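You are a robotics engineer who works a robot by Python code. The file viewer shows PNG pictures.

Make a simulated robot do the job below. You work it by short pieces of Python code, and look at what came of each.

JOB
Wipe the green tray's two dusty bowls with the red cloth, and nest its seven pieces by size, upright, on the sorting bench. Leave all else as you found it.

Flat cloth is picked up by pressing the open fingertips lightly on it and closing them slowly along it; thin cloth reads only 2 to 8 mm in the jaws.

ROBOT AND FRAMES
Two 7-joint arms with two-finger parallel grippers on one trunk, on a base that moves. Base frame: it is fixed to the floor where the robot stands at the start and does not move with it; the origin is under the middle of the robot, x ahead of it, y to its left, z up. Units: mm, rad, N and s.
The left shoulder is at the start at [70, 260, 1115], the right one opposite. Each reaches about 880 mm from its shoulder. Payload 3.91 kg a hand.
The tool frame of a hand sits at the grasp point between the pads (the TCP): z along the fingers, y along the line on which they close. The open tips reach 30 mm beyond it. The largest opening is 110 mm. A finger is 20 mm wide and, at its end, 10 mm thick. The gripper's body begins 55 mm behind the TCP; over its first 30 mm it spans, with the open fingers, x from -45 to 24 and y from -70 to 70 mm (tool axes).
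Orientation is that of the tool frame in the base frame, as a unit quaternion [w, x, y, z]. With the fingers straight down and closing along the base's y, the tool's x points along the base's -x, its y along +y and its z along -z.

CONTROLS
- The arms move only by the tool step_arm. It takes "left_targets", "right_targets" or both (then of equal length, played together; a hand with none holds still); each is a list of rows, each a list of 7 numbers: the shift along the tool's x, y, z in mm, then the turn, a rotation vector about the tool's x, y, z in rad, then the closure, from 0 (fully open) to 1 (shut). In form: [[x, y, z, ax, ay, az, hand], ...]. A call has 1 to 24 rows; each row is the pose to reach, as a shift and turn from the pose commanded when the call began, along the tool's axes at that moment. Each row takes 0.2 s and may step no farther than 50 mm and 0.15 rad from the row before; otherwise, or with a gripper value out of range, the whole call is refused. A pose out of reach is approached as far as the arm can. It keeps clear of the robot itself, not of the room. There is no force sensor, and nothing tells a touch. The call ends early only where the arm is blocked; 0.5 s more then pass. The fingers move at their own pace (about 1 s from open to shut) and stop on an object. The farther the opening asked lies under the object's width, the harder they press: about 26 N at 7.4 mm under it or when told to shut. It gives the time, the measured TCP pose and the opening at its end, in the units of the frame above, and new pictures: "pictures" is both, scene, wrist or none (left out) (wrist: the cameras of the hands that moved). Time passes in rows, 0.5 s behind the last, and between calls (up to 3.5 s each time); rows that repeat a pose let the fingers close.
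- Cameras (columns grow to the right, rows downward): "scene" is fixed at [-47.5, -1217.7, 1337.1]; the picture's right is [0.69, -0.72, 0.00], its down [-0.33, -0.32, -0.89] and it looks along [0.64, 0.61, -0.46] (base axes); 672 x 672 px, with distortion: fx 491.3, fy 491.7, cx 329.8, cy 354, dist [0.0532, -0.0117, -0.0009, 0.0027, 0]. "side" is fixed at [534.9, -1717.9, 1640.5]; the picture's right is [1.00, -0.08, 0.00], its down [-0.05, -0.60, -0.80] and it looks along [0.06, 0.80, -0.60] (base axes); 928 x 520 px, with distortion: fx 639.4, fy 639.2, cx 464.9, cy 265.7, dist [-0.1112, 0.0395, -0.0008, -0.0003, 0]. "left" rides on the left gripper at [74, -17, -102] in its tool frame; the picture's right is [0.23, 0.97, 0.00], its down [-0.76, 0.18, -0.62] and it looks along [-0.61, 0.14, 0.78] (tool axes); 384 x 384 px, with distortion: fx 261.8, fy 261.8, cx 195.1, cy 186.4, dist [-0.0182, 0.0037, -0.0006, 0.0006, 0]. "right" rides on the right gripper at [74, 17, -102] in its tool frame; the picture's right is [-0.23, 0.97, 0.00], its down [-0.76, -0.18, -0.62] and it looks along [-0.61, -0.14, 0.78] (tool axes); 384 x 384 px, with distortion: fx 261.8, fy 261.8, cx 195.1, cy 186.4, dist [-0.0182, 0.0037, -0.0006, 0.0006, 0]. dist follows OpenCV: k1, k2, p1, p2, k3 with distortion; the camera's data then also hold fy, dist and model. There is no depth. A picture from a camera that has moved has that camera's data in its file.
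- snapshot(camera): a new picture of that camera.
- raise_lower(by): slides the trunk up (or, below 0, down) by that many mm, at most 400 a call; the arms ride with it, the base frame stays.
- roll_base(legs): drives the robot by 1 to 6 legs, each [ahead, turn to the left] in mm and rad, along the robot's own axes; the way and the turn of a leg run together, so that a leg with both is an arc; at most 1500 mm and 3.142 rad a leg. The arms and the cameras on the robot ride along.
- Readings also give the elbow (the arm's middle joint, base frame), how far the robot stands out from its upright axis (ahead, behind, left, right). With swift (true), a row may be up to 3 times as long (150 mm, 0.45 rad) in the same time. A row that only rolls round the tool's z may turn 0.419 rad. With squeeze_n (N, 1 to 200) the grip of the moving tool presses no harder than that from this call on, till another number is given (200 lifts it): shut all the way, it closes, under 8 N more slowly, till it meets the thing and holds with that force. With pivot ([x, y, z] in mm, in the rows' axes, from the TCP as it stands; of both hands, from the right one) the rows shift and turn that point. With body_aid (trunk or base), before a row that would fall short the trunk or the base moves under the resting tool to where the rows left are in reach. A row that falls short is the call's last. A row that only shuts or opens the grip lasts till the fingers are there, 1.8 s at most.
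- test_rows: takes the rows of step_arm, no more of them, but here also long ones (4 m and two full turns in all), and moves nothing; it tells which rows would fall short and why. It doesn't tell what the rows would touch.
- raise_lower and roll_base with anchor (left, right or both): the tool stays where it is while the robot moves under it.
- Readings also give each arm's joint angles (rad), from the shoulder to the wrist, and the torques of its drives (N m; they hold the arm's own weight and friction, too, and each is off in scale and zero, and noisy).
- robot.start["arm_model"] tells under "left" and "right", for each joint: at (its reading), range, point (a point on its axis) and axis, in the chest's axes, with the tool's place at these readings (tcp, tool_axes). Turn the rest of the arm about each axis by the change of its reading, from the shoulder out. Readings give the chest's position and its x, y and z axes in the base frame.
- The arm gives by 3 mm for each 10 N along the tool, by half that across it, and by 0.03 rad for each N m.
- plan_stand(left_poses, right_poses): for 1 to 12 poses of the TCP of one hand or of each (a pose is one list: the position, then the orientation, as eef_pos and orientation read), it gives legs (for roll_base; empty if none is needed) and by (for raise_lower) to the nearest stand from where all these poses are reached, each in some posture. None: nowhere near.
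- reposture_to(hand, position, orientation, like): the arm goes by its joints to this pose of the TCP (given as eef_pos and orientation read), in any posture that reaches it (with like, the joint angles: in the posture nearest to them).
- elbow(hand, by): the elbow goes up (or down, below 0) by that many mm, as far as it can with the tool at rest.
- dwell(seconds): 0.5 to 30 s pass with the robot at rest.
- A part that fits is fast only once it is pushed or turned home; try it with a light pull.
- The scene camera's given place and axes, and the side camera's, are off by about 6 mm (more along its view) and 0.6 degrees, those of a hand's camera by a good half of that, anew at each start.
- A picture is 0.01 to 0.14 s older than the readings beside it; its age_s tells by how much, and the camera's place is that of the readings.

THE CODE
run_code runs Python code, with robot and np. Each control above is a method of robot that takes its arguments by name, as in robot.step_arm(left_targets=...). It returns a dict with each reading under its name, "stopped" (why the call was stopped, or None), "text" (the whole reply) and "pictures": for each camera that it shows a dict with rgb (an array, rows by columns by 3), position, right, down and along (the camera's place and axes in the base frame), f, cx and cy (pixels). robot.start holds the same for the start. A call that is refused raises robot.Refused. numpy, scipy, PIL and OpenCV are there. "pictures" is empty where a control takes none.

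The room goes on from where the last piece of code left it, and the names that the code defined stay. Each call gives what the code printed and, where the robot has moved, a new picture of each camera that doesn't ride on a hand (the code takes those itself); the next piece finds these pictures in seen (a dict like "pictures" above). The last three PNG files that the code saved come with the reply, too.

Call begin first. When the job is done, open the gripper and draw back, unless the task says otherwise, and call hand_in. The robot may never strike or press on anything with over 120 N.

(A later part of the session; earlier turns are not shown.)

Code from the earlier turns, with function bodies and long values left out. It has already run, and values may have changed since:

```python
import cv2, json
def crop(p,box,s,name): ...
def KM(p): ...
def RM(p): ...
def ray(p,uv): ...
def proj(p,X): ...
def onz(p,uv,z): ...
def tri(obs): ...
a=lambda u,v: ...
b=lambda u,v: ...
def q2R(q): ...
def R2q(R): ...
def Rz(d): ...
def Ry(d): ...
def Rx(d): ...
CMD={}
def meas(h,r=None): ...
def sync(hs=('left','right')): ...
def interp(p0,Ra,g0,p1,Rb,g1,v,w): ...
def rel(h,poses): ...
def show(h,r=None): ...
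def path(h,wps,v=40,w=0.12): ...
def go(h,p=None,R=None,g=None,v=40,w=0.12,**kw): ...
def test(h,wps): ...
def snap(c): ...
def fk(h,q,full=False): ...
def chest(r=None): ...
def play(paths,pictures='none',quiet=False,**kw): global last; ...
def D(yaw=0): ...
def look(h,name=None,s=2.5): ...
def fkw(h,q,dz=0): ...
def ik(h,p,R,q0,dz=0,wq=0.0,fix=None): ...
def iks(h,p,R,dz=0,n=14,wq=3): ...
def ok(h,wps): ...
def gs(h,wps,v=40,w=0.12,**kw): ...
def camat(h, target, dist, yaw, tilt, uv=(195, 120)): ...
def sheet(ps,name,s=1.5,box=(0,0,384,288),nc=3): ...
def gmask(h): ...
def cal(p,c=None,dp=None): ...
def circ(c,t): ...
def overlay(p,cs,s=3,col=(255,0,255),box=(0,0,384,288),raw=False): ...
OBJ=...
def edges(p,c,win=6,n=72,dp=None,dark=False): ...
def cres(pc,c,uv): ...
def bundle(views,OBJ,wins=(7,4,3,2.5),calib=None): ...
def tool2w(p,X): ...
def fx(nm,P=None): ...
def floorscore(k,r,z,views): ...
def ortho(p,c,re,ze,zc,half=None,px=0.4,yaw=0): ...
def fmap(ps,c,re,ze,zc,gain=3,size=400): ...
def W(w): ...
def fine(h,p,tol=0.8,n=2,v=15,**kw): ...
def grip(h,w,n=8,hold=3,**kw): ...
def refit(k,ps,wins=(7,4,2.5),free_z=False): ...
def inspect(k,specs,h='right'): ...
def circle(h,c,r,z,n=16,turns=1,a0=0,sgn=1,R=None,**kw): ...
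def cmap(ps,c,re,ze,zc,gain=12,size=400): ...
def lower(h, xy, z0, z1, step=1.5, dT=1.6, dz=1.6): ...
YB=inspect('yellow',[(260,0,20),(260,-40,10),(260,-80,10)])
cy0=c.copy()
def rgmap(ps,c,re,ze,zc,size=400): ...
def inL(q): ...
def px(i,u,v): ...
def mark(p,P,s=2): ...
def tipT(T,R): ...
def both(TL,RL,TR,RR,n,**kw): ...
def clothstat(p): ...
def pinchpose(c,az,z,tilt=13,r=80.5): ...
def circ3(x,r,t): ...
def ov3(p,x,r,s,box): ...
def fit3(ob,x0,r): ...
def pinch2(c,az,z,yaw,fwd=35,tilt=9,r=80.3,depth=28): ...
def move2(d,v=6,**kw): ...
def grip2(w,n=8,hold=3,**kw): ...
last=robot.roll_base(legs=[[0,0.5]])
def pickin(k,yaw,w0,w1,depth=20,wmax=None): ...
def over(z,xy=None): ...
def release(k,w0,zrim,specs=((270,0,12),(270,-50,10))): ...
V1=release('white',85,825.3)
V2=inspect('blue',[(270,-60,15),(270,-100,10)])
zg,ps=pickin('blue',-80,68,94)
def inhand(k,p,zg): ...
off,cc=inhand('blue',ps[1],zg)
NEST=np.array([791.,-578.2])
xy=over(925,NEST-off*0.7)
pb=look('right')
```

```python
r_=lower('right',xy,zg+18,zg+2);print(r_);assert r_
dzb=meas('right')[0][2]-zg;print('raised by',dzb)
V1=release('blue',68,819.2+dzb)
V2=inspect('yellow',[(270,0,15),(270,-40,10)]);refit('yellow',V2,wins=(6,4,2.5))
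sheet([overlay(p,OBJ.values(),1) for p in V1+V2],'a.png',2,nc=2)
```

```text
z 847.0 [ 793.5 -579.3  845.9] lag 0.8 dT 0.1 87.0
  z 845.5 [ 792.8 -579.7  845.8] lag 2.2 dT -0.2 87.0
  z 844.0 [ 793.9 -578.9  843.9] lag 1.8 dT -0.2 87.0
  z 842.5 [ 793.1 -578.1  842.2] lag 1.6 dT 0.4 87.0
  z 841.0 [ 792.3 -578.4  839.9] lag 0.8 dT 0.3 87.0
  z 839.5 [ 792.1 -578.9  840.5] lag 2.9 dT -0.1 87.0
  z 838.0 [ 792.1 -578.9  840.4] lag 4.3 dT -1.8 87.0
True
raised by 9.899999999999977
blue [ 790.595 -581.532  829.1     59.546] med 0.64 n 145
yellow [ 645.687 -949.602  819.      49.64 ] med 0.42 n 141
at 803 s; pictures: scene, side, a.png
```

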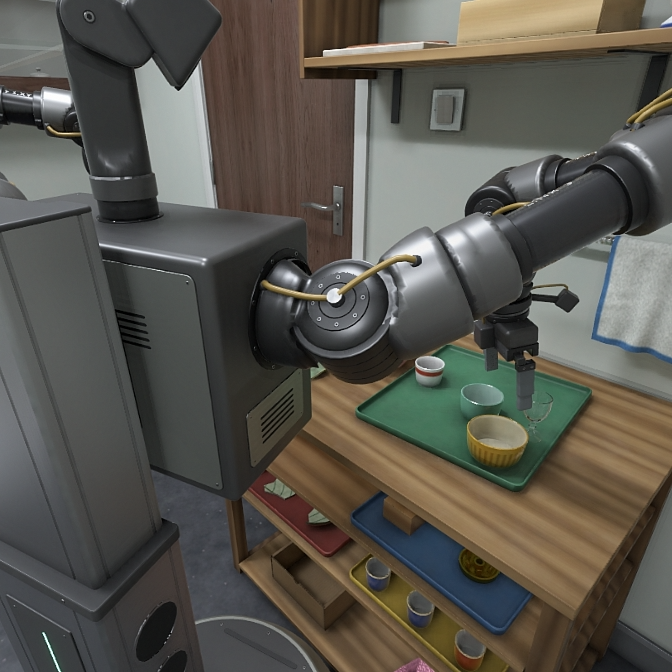

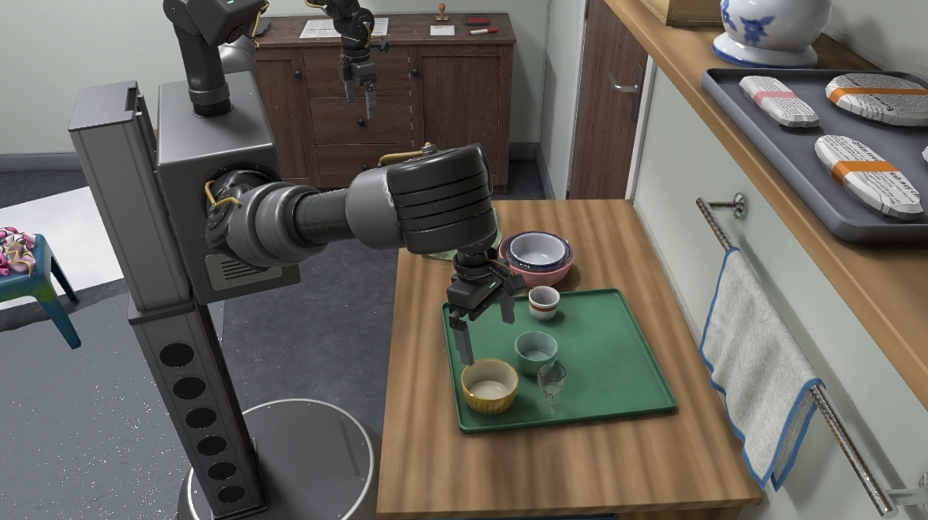

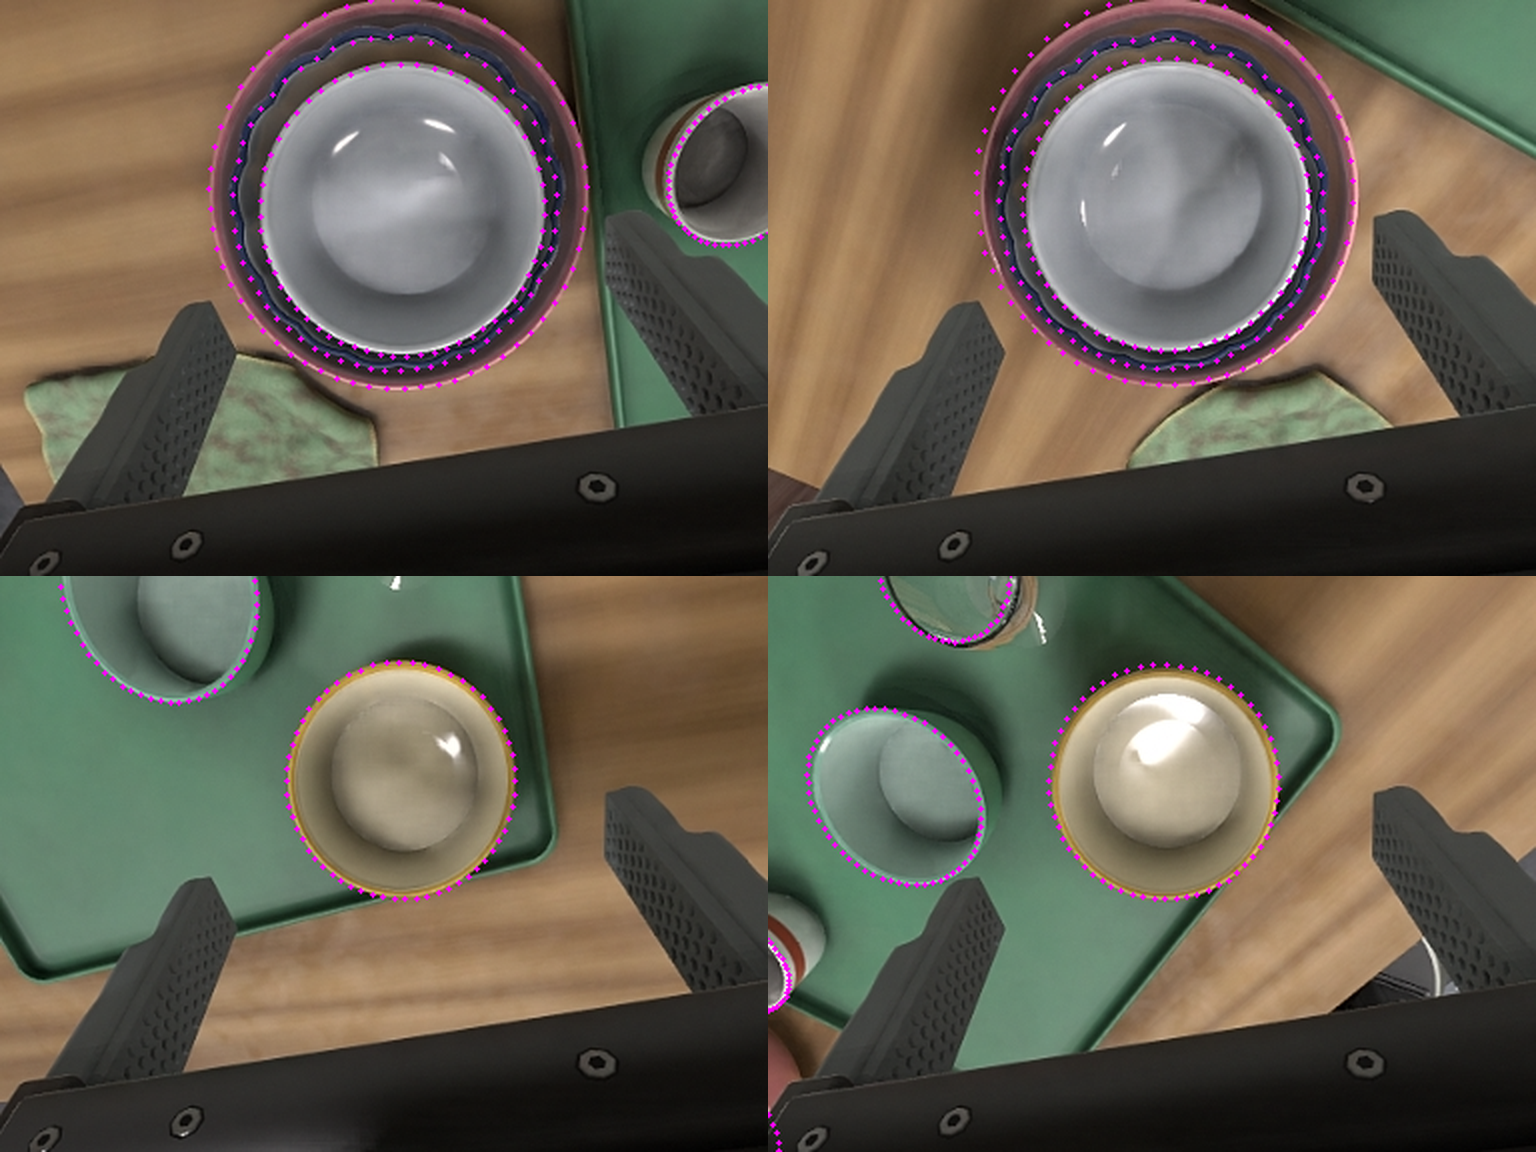

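```python
V3=V2+inspect('yellow',[(330,-70,10),(330,20,20),(330,60,5),(260,0,-10)])
c=OBJ['yellow'];ims=[]
for p in V3:
    im,r=ortho(p,c,38,774,769);m=im/np.nanmedian(im[r<36],0)
    ims.append(cv2.resize(np.clip(np.nan_to_num(150+150*2.5*(m-1)),0,255).astype(np.uint8),(400,400)))
sheet(ims,'a.png',1,(0,0,400,400))
sheet([rgmap(YB,cy0,38,774,769),rgmap(V3,c,38,774,769),fmap(V3,c,38,774,769)],'b.png',1,(0,0,400,400))
```

```text
right hand would fall short: row 1 (row 1: joint 3, 4 at its end (1 is at the shoulder); short by 8.0 mm and 0.576 rad; another posture of the arm reaches the last pose; with body_aid the robot looks for a place from which the rows are in reach)
R/G [np.float64(0.101), np.float64(0.099), np.float64(0.095), np.float64(0.092)] G [[76.0, 89.0, 99.0, 89.0], [127.0, 133.0, 133.0, 120.0], [136.0, 133.0, 124.0, 112.0]]
R/G [np.float64(0.074), np.float64(0.073), np.float64(0.071), np.float64(0.071)] G [[142.0, 139.0, 141.0, 133.0], [186.0, 189.0, 175.0, 157.0], [193.0, 189.0, 177.0, 161.0], [177.0, 175.0, 168.0, 156.0], [198.0, 190.0, 179.0, 162.0]]
at 811 s; pictures: scene, side, a.png, b.png
```

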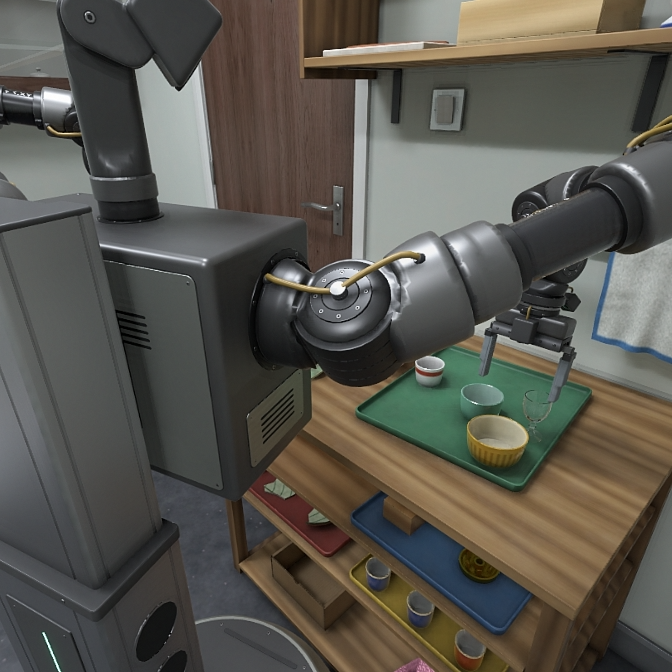

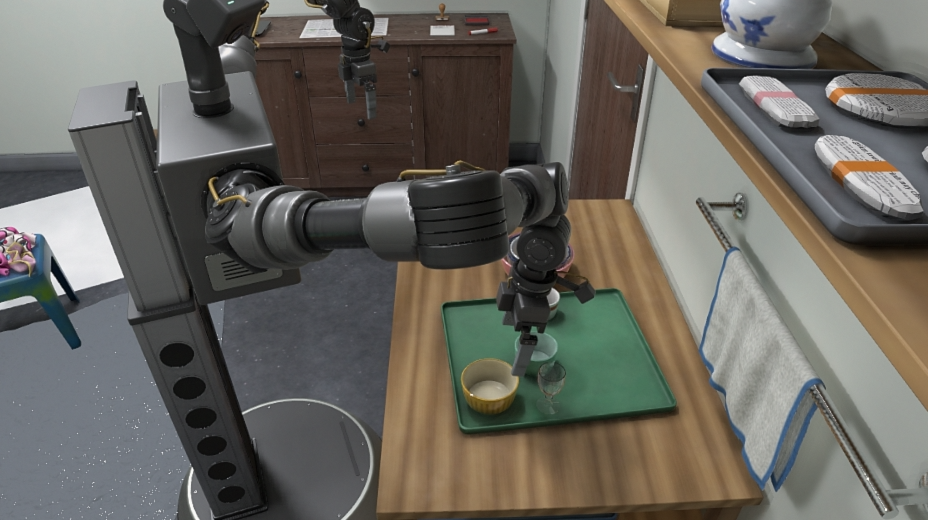

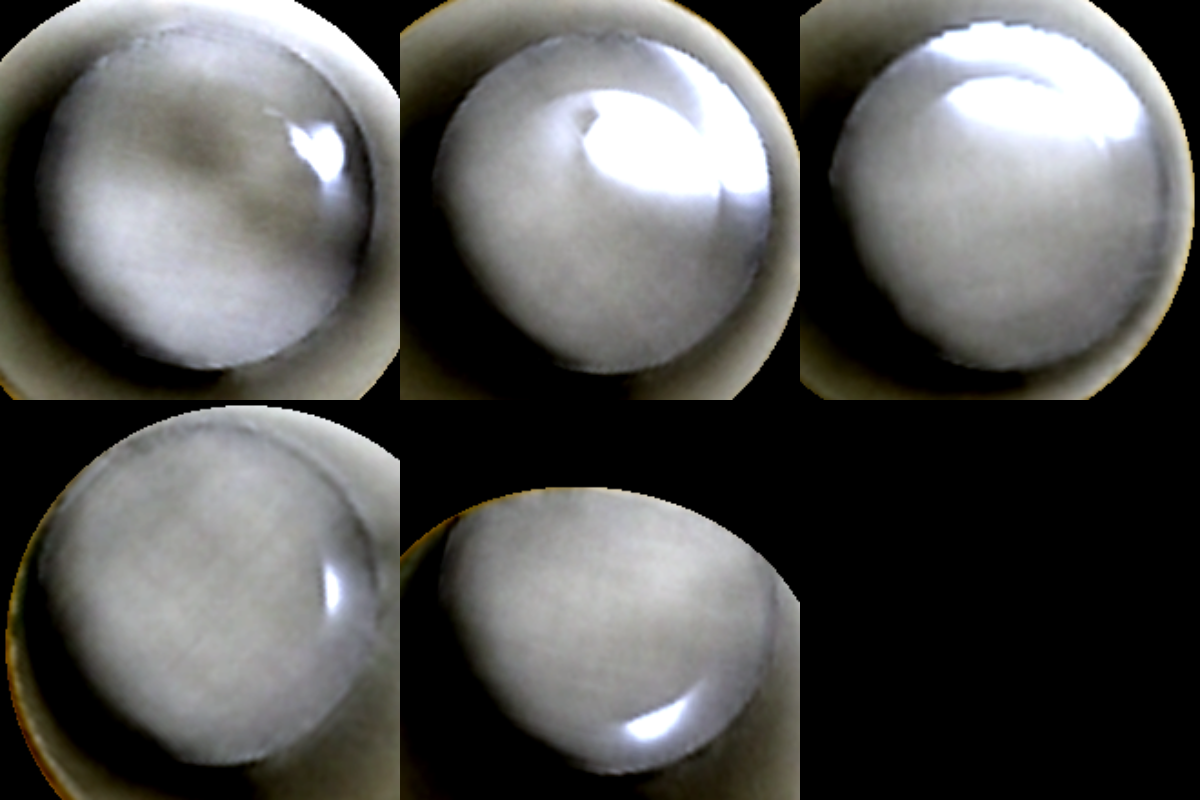

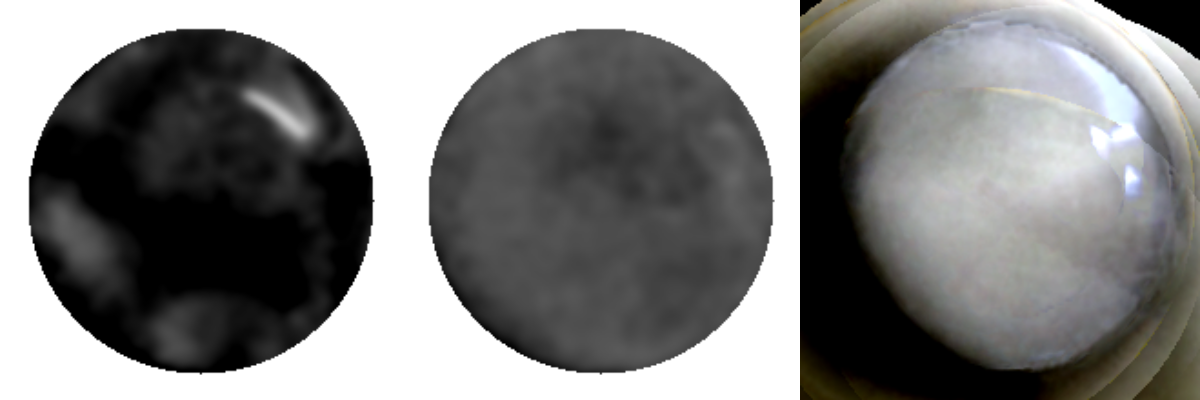

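```python
NEST=np.array([790.6,-580.5])
go('right',CMD['right'][0]+[-20,0,20],D(0),quiet=True)
zg,ps=pickin('yellow',0,50,76)
off,cc=inhand('yellow',ps[1],zg)
xy=over(935,NEST-np.clip(off,-2,2)*0.5)
go('right',(*xy,890),v=8);pb=look('right')
r_=lower('right',xy,zg+26,zg+8);print(r_)
sheet([overlay(ps[1],[cc],2),overlay(pb,[OBJ['blue']],2),cv2.resize(look('right')['rgb'],None,fx=2,fy=2)],'a.png',.75,(0,0,768,576))
```

```text
right t 815.9 pos [ 645.8 -950.   829.5] err [-0.369 -1.447 -0.41 ] rerr [-0.002 -0.002 -0.002] w 50.7 stop None
right t 827.9 pos [ 647.2 -949.1  829.2] err [ 1.031 -0.547 -0.71 ] rerr [-0.002 -0.    -0.002] w 68.7 stop None
w 68.7 68.7 grip z 829.2
tmp [ 644.916 -949.483  830.5     49.64 ] med 0.65 n 40
offset [-1.584  0.117]
right t 838.3 pos [ 791.3 -581.5  933.3] err [-0.092 -0.941 -1.7  ] rerr [-0.004  0.002 -0.002] w 68.7 stop None
right t 839.9 pos [ 792.6 -582.3  887.7] err [ 1.143 -2.4   -2.3  ] rerr [-0.002 -0.    -0.002] w 68.4 stop None
  z 853.7 [ 793.  -582.1  853. ] lag -0.8 dT 0.6 68.4
  z 852.2 [ 792.7 -581.6  851.4] lag -0.9 dT 0.6 68.4
  z 850.7 [ 791.4 -580.3  850.2] lag -0.6 dT 0.5 68.4
  z 849.2 [ 792.5 -581.   848.6] lag -0.7 dT 0.6 68.4
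  z 847.7 [ 793.  -581.7  846. ] lag -1.8 dT 0.5 68.4
  z 846.2 [ 792.1 -581.7  845.4] lag -0.9 dT 0.6 68.4
  z 844.7 [ 791.7 -581.9  845.1] lag 0.3 dT 0.3 68.4
  z 843.2 [ 792.6 -581.8  845.1] lag 1.8 dT -3.3 68.4
True
at 847 s; pictures: scene, side, a.png
```

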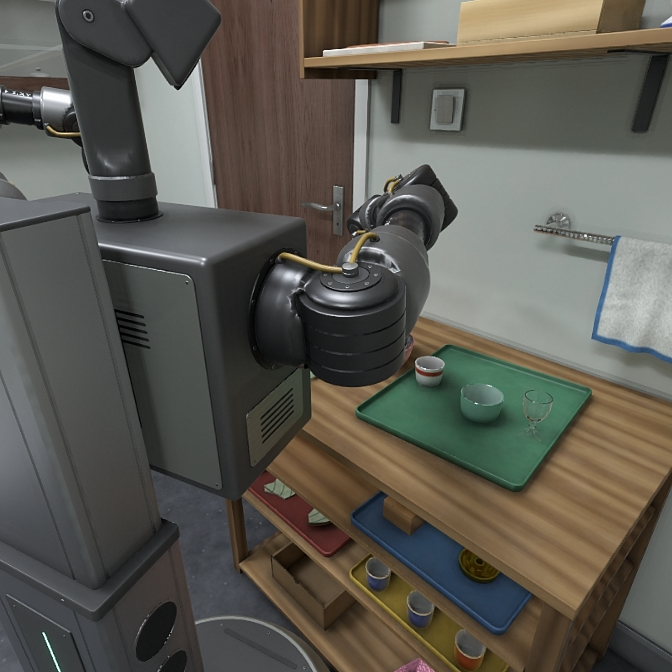

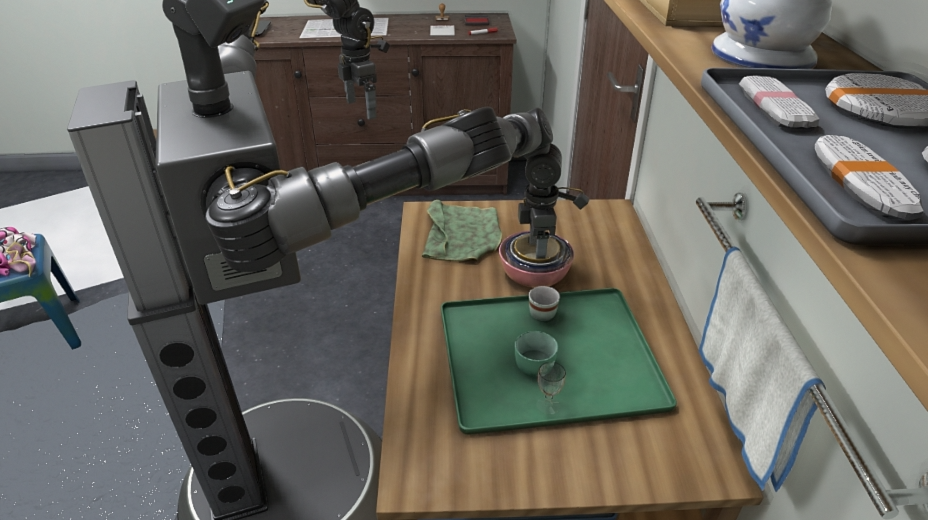

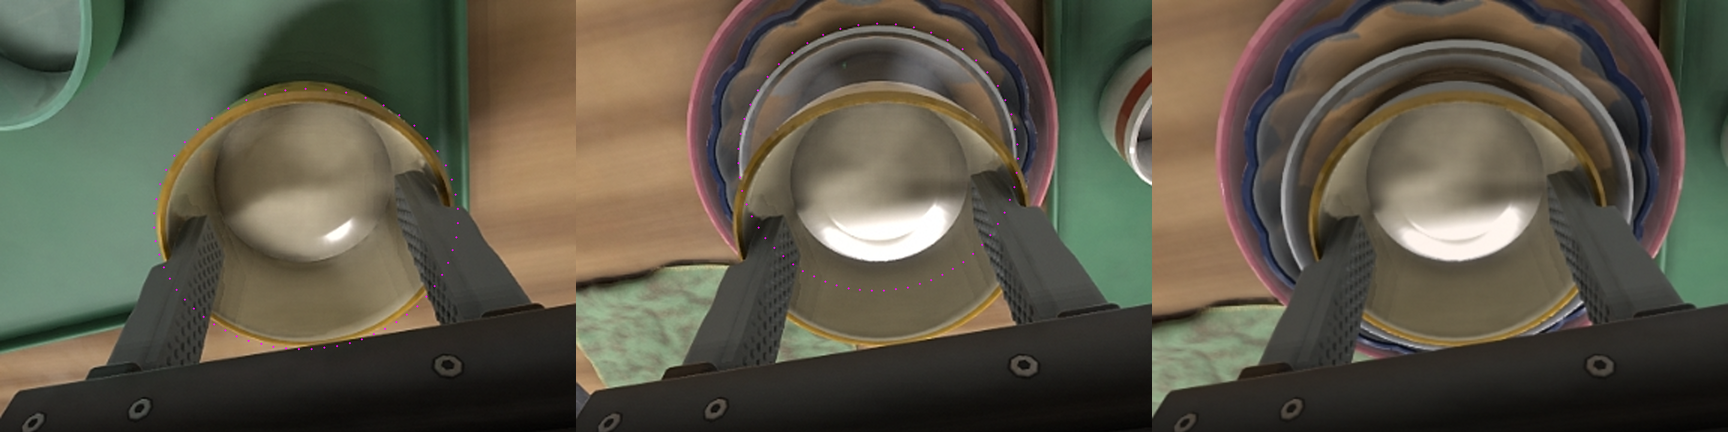

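```python
dzy=meas('right')[0][2]-zg;print(dzy)
V1=release('yellow',50,818.7+dzy,specs=((290,0,12),(290,-50,10)))
V2=inspect('green',[(280,-40,10),(280,0,15)]);refit('green',V2,wins=(4,2.5))
NEST=(OBJ['yellow'][:2]+NEST)/2;print(NEST)
zg,ps=pickin('green',0,32,55,depth=18)
off,cc=inhand('green',ps[1],zg)
sheet([overlay(p,OBJ.values(),1) for p in V1+V2]+[ps[0],overlay(ps[1],[cc],1)],'a.png')
```

```text
15.899999999999977
yellow [ 790.687 -580.602  834.6     49.64 ] med 0.43 n 145
green [ 739.794 -872.03   816.442   39.564] med 0.66 n 142
[ 790.644 -580.551]
right t 864.1 pos [ 739.2 -871.   828.4] err [-1.219  0.28  -0.001] rerr [ 0.004 -0.004  0.002] w 31.8 stop None
right t 872.4 pos [ 739.6 -870.8  828.5] err [-0.819  0.48   0.099] rerr [ 0.002 -0.004  0.002] w 48.8 stop None
w 48.8 48.8 grip z 828.5
tmp [ 743.196 -873.728  828.042   39.564] med 0.51 n 39
offset [ 2.496 -0.628]
at 874 s; pictures: scene, side, a.png
```

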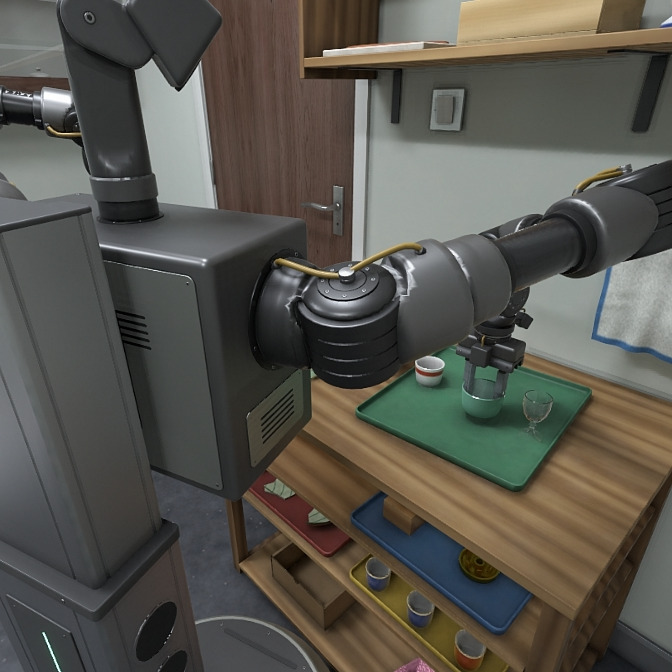

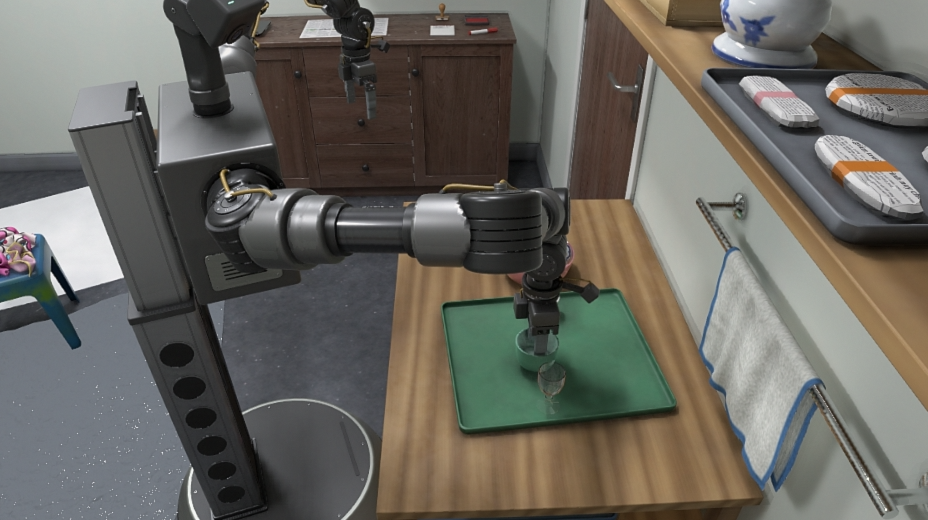

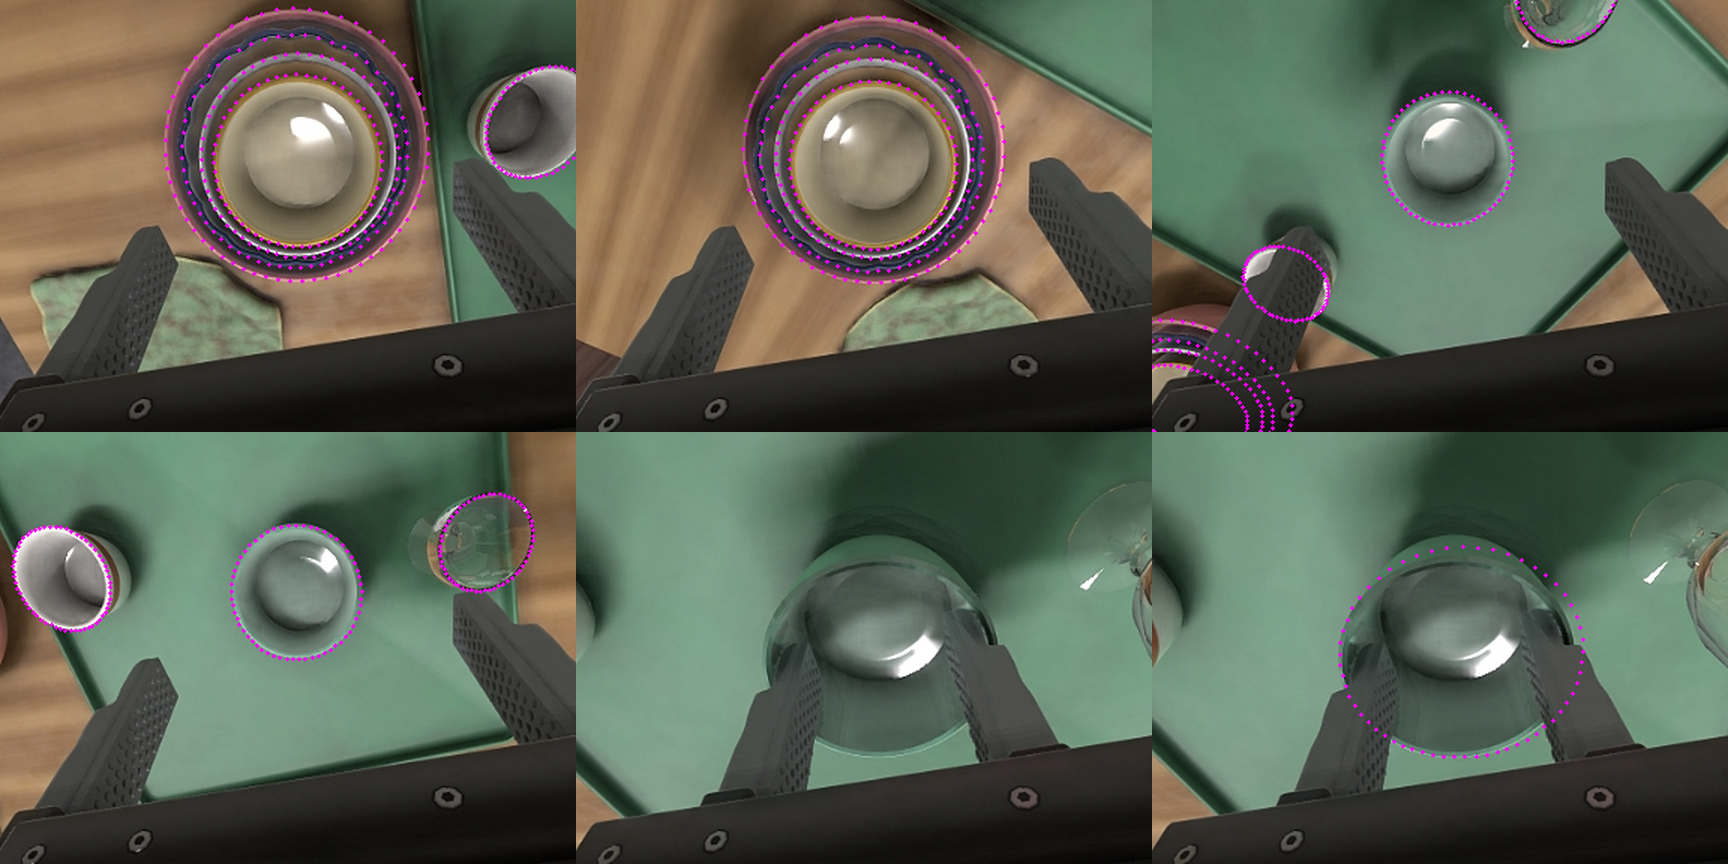

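```python
xy=over(935,NEST+[0.3,0])
go('right',(*xy,890),v=8);pb=look('right')
r_=lower('right',xy,zg+31,zg+14);assert r_
pc_=look('right');dzg=meas('right')[0][2]-zg;print(dzg)
V1=release('green',32,816.4+dzg,specs=((280,0,12),(280,-50,10)))
V2=inspect('cup',[(260,-40,10),(260,0,15)]);refit('cup',V2,wins=(4,2.5))
sheet([pb,pc_]+[overlay(p,[OBJ['green'],OBJ['cup']],1) for p in V1+V2],'a.png')
```

```text
right t 882.7 pos [ 790.5 -580.8  933.6] err [-0.444 -0.249 -1.4  ] rerr [-0.002 -0.002  0.004] w 48.8 stop None
right t 884.4 pos [ 792.5 -581.   889.7] err [ 1.246 -0.624 -0.3  ] rerr [-0.    -0.004  0.004] w 48.8 stop None
  z 858.0 [ 793.2 -582.   857.3] lag 0.0 dT -0.8 48.8
  z 856.5 [ 791.2 -581.4  854.6] lag -1.2 dT -1.0 48.8
  z 855.0 [ 791.7 -581.6  854.8] lag 0.5 dT -0.7 48.8
  z 853.5 [ 791.2 -582.3  852.3] lag -0.5 dT -0.9 48.8
  z 852.0 [ 791.7 -580.9  851.9] lag 0.6 dT -0.8 48.8
  z 850.5 [ 792.2 -582.9  852.1] lag 2.3 dT -0.8 48.8
  z 849.0 [ 792.6 -582.4  852. ] lag 3.7 dT -3.1 48.8
23.5
green [ 791.163 -580.416  839.9     39.564] med 0.3 n 144
cup [ 780.287 -725.997  812.434   31.57 ] med 0.84 n 141
at 900 s; pictures: scene, side, a.png
```

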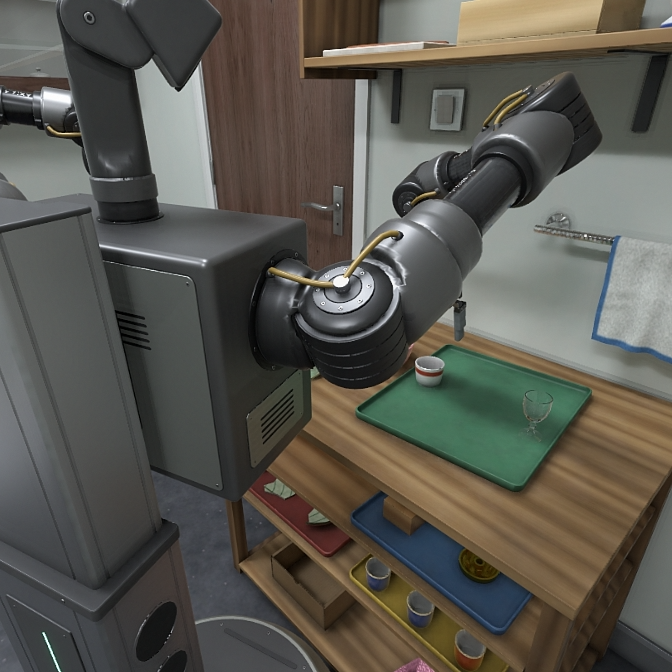

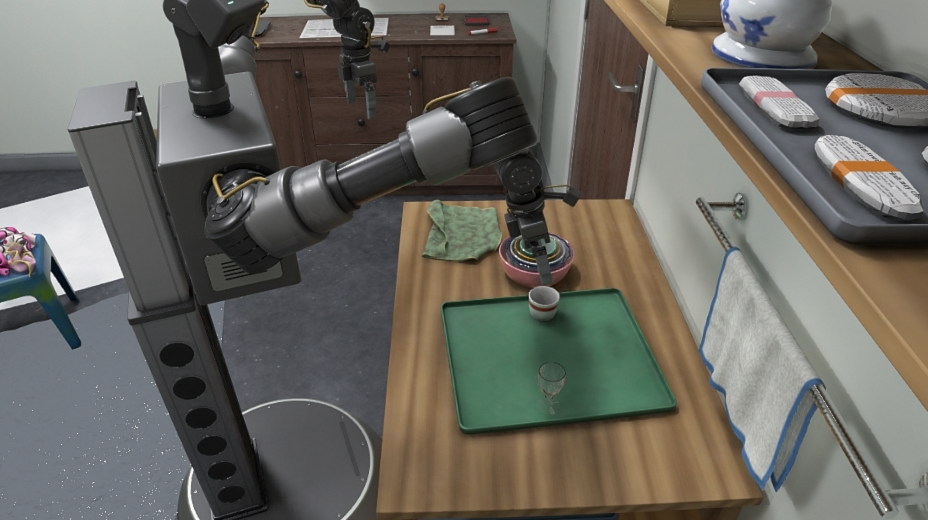

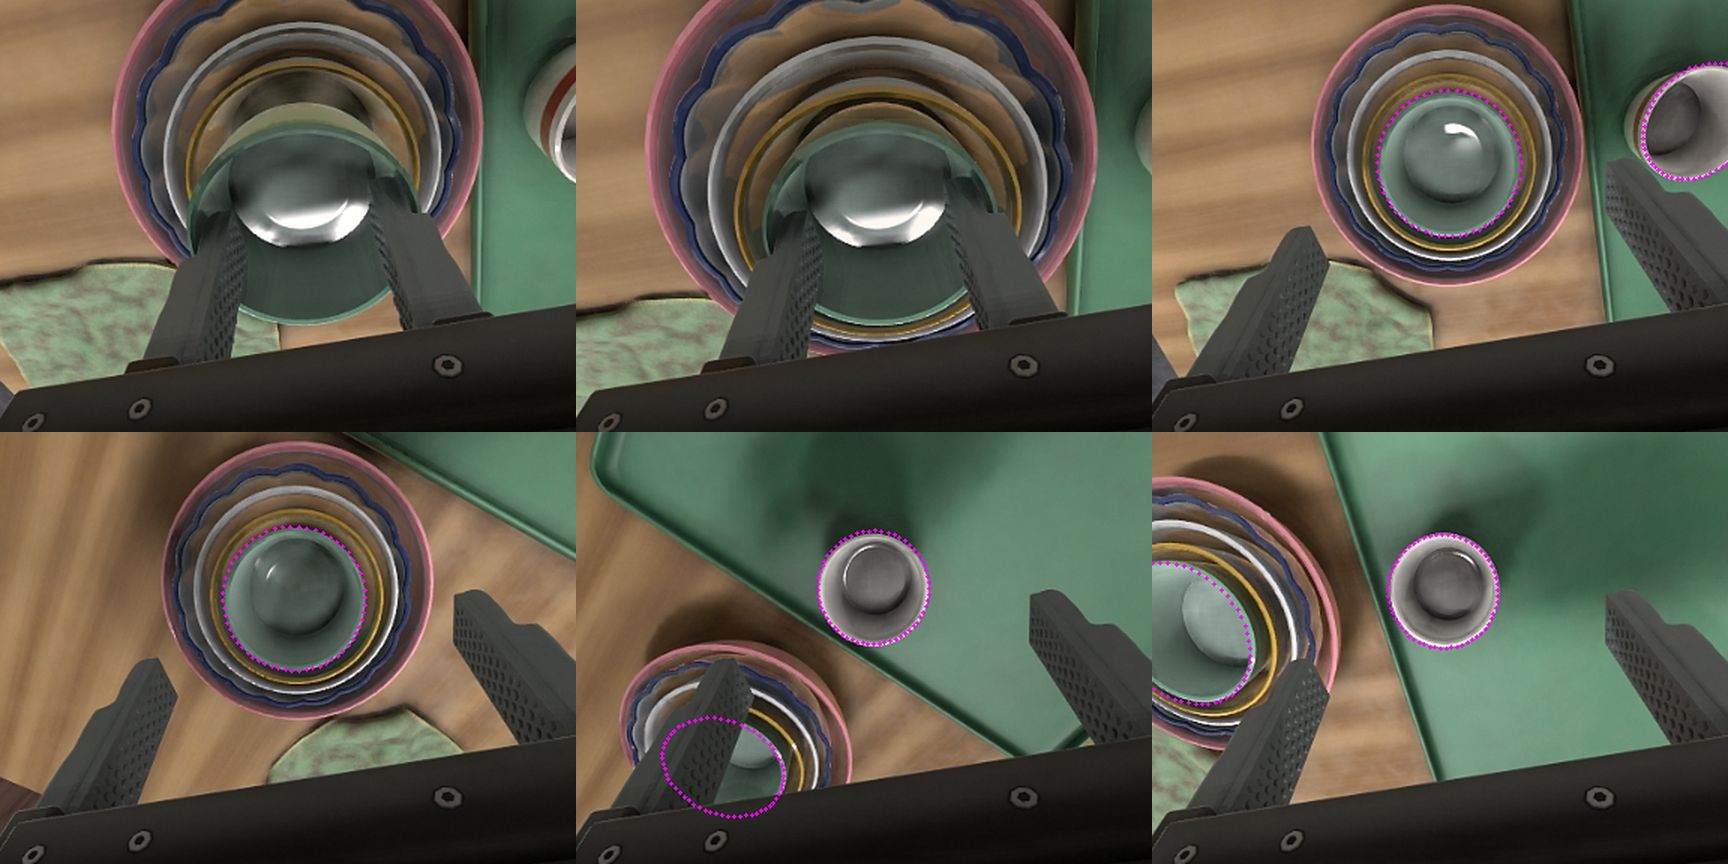

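```python
OBJ['cup'][1]=-727;NEST=np.array([791.,-580.4])
zg,ps=pickin('cup',0,14,37,depth=17)
sheet(ps,'b.png',2)
d_=np.abs(ps[0]['rgb'][110:170,150:250].astype(float)-ps[1]['rgb'][110:170,150:250]).mean();print('image change in cup',d_)
assert d_<12
xy=over(935,NEST+[-0.5,0.5])
go('right',(*xy,895),v=8);pb=look('right')
r_=lower('right',xy,zg+38,zg+20);print(r_)
pc_=look('right');dzc=meas('right')[0][2]-zg;print(dzc)
sheet([pb,pc_],'a.png',2)
```

```text
right t 904.2 pos [ 781.7 -728.1  824.5] err [ 1.492 -1.17  -2.078] rerr [ 0.006 -0.002  0.002] w 14.1 stop None
right t 914.6 pos [ 781.2 -728.5  824.2] err [ 0.992 -1.57  -2.378] rerr [ 0.004 -0.002  0.002] w 30.7 stop None
w 30.7 30.7 grip z 824.2
image change in cup 6.701611111111111
right t 921.4 pos [ 791.2 -579.3  934.3] err [ 0.7  0.6 -0.7] rerr [0.004 0.    0.002] w 30.7 stop None
right t 923.0 pos [ 789.1 -581.4  893.7] err [-0.91 -1.08 -1.3 ] rerr [0.006 0.    0.002] w 30.7 stop None
  z 860.7 [ 789.6 -580.9  862. ] lag 0.9 dT -0.7 30.7
  z 859.2 [ 790.4 -581.6  859.3] lag -0.3 dT -1.0 30.7
  z 857.7 [ 790.5 -581.4  856.9] lag -1.2 dT -0.3 30.7
  z 856.2 [ 791.3 -581.7  855.4] lag -1.2 dT -0.5 30.7
  z 854.7 [ 790.9 -581.6  854.3] lag -0.8 dT -1.7 30.7
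  z 853.2 [ 790.5 -581.8  854.2] lag 0.6 dT -3.3 30.7
  z 851.7 [ 790.5 -581.7  854.2] lag 2.1 dT -4.6 30.7
True
30.0
at 929 s; pictures: scene, side, b.png, a.png
```

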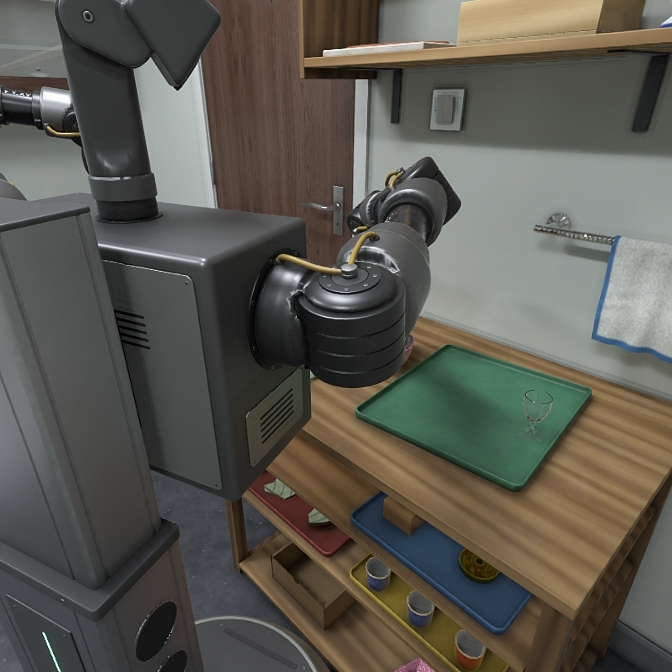

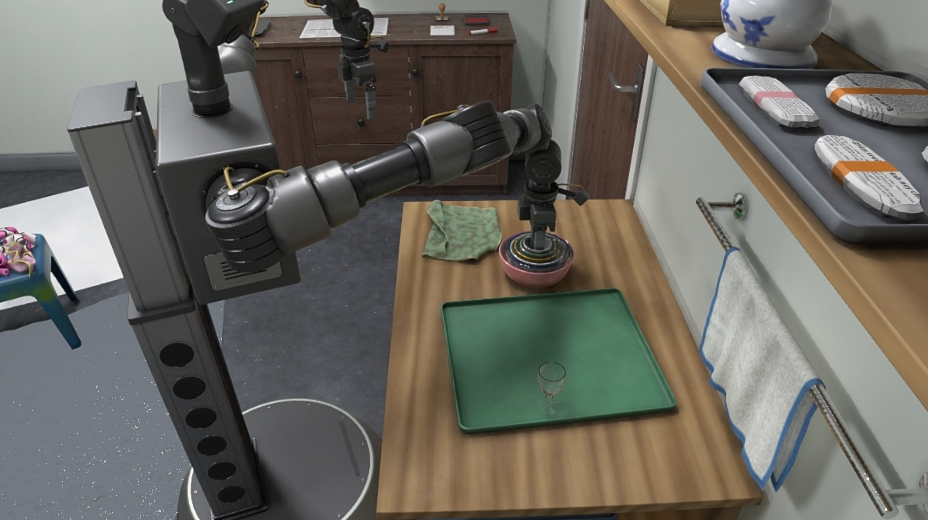

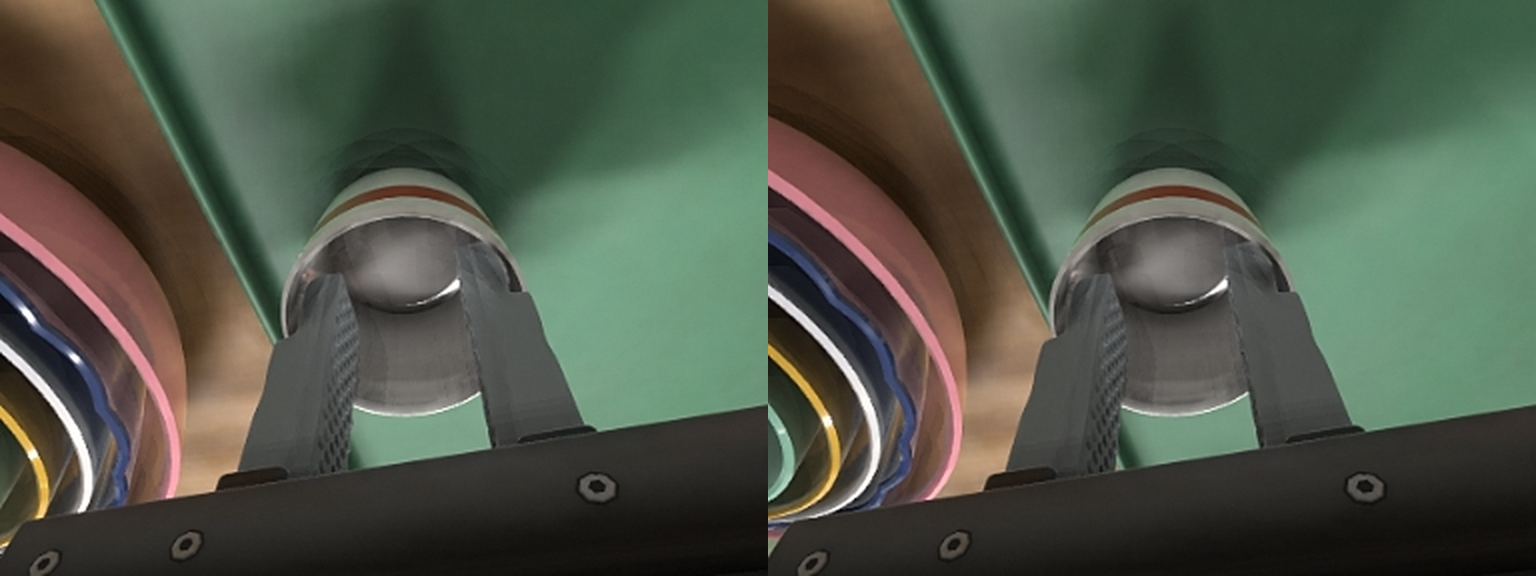

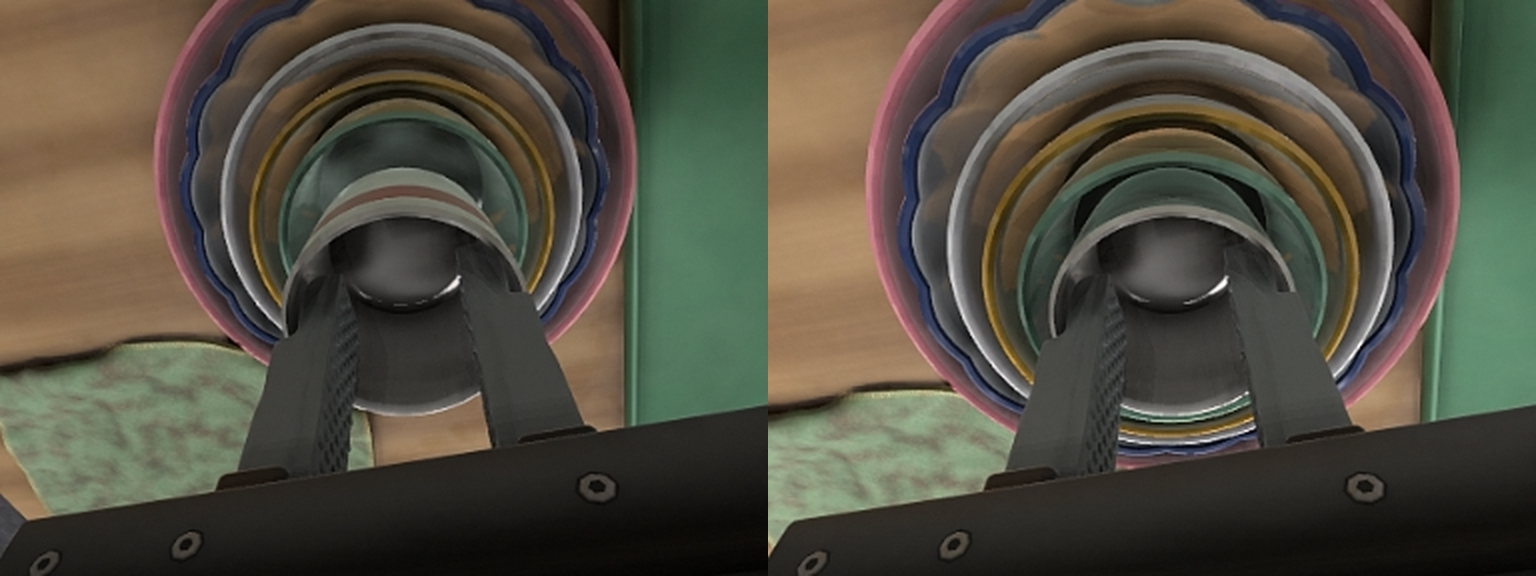

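```python
go('right',CMD['right'][0]+[0,0,1.5],quiet=True)
V1=release('cup',14,812.4+dzc,specs=((260,0,12),(260,-50,10),(260,45,10)))
GV=[]
for dist,yaw,tilt in[(260,0,15),(230,-50,-15),(220,0,-25),(230,50,-20)]:
    p,R=camat('right',[748,-971,815],dist,yaw,tilt,uv=(195,105))
    if p[2]>900 and ok('right',[(p,R)]): go('right',p,R,quiet=True);GV.append(look('right'))
refit('glass',GV,wins=(4,2.5),free_z=True)
g=OBJ['glass']
sheet([overlay(p,[g,[g[0],g[1],765.5,21]],4,box=(120,20,270,190)) for p in GV],'a.png',.8,(0,0,600,680),4)
sheet([overlay(p,[OBJ['cup']],2) for p in V1],'b.png',1.3,(200,0,600,400))
```

```text
cup [ 790.605 -581.087  842.4     31.57 ] med 0.43 n 217
glass [ 748.92  -971.306  851.652   21.896] med 0.39 n 274
at 951 s; pictures: scene, side, a.png, b.png
```

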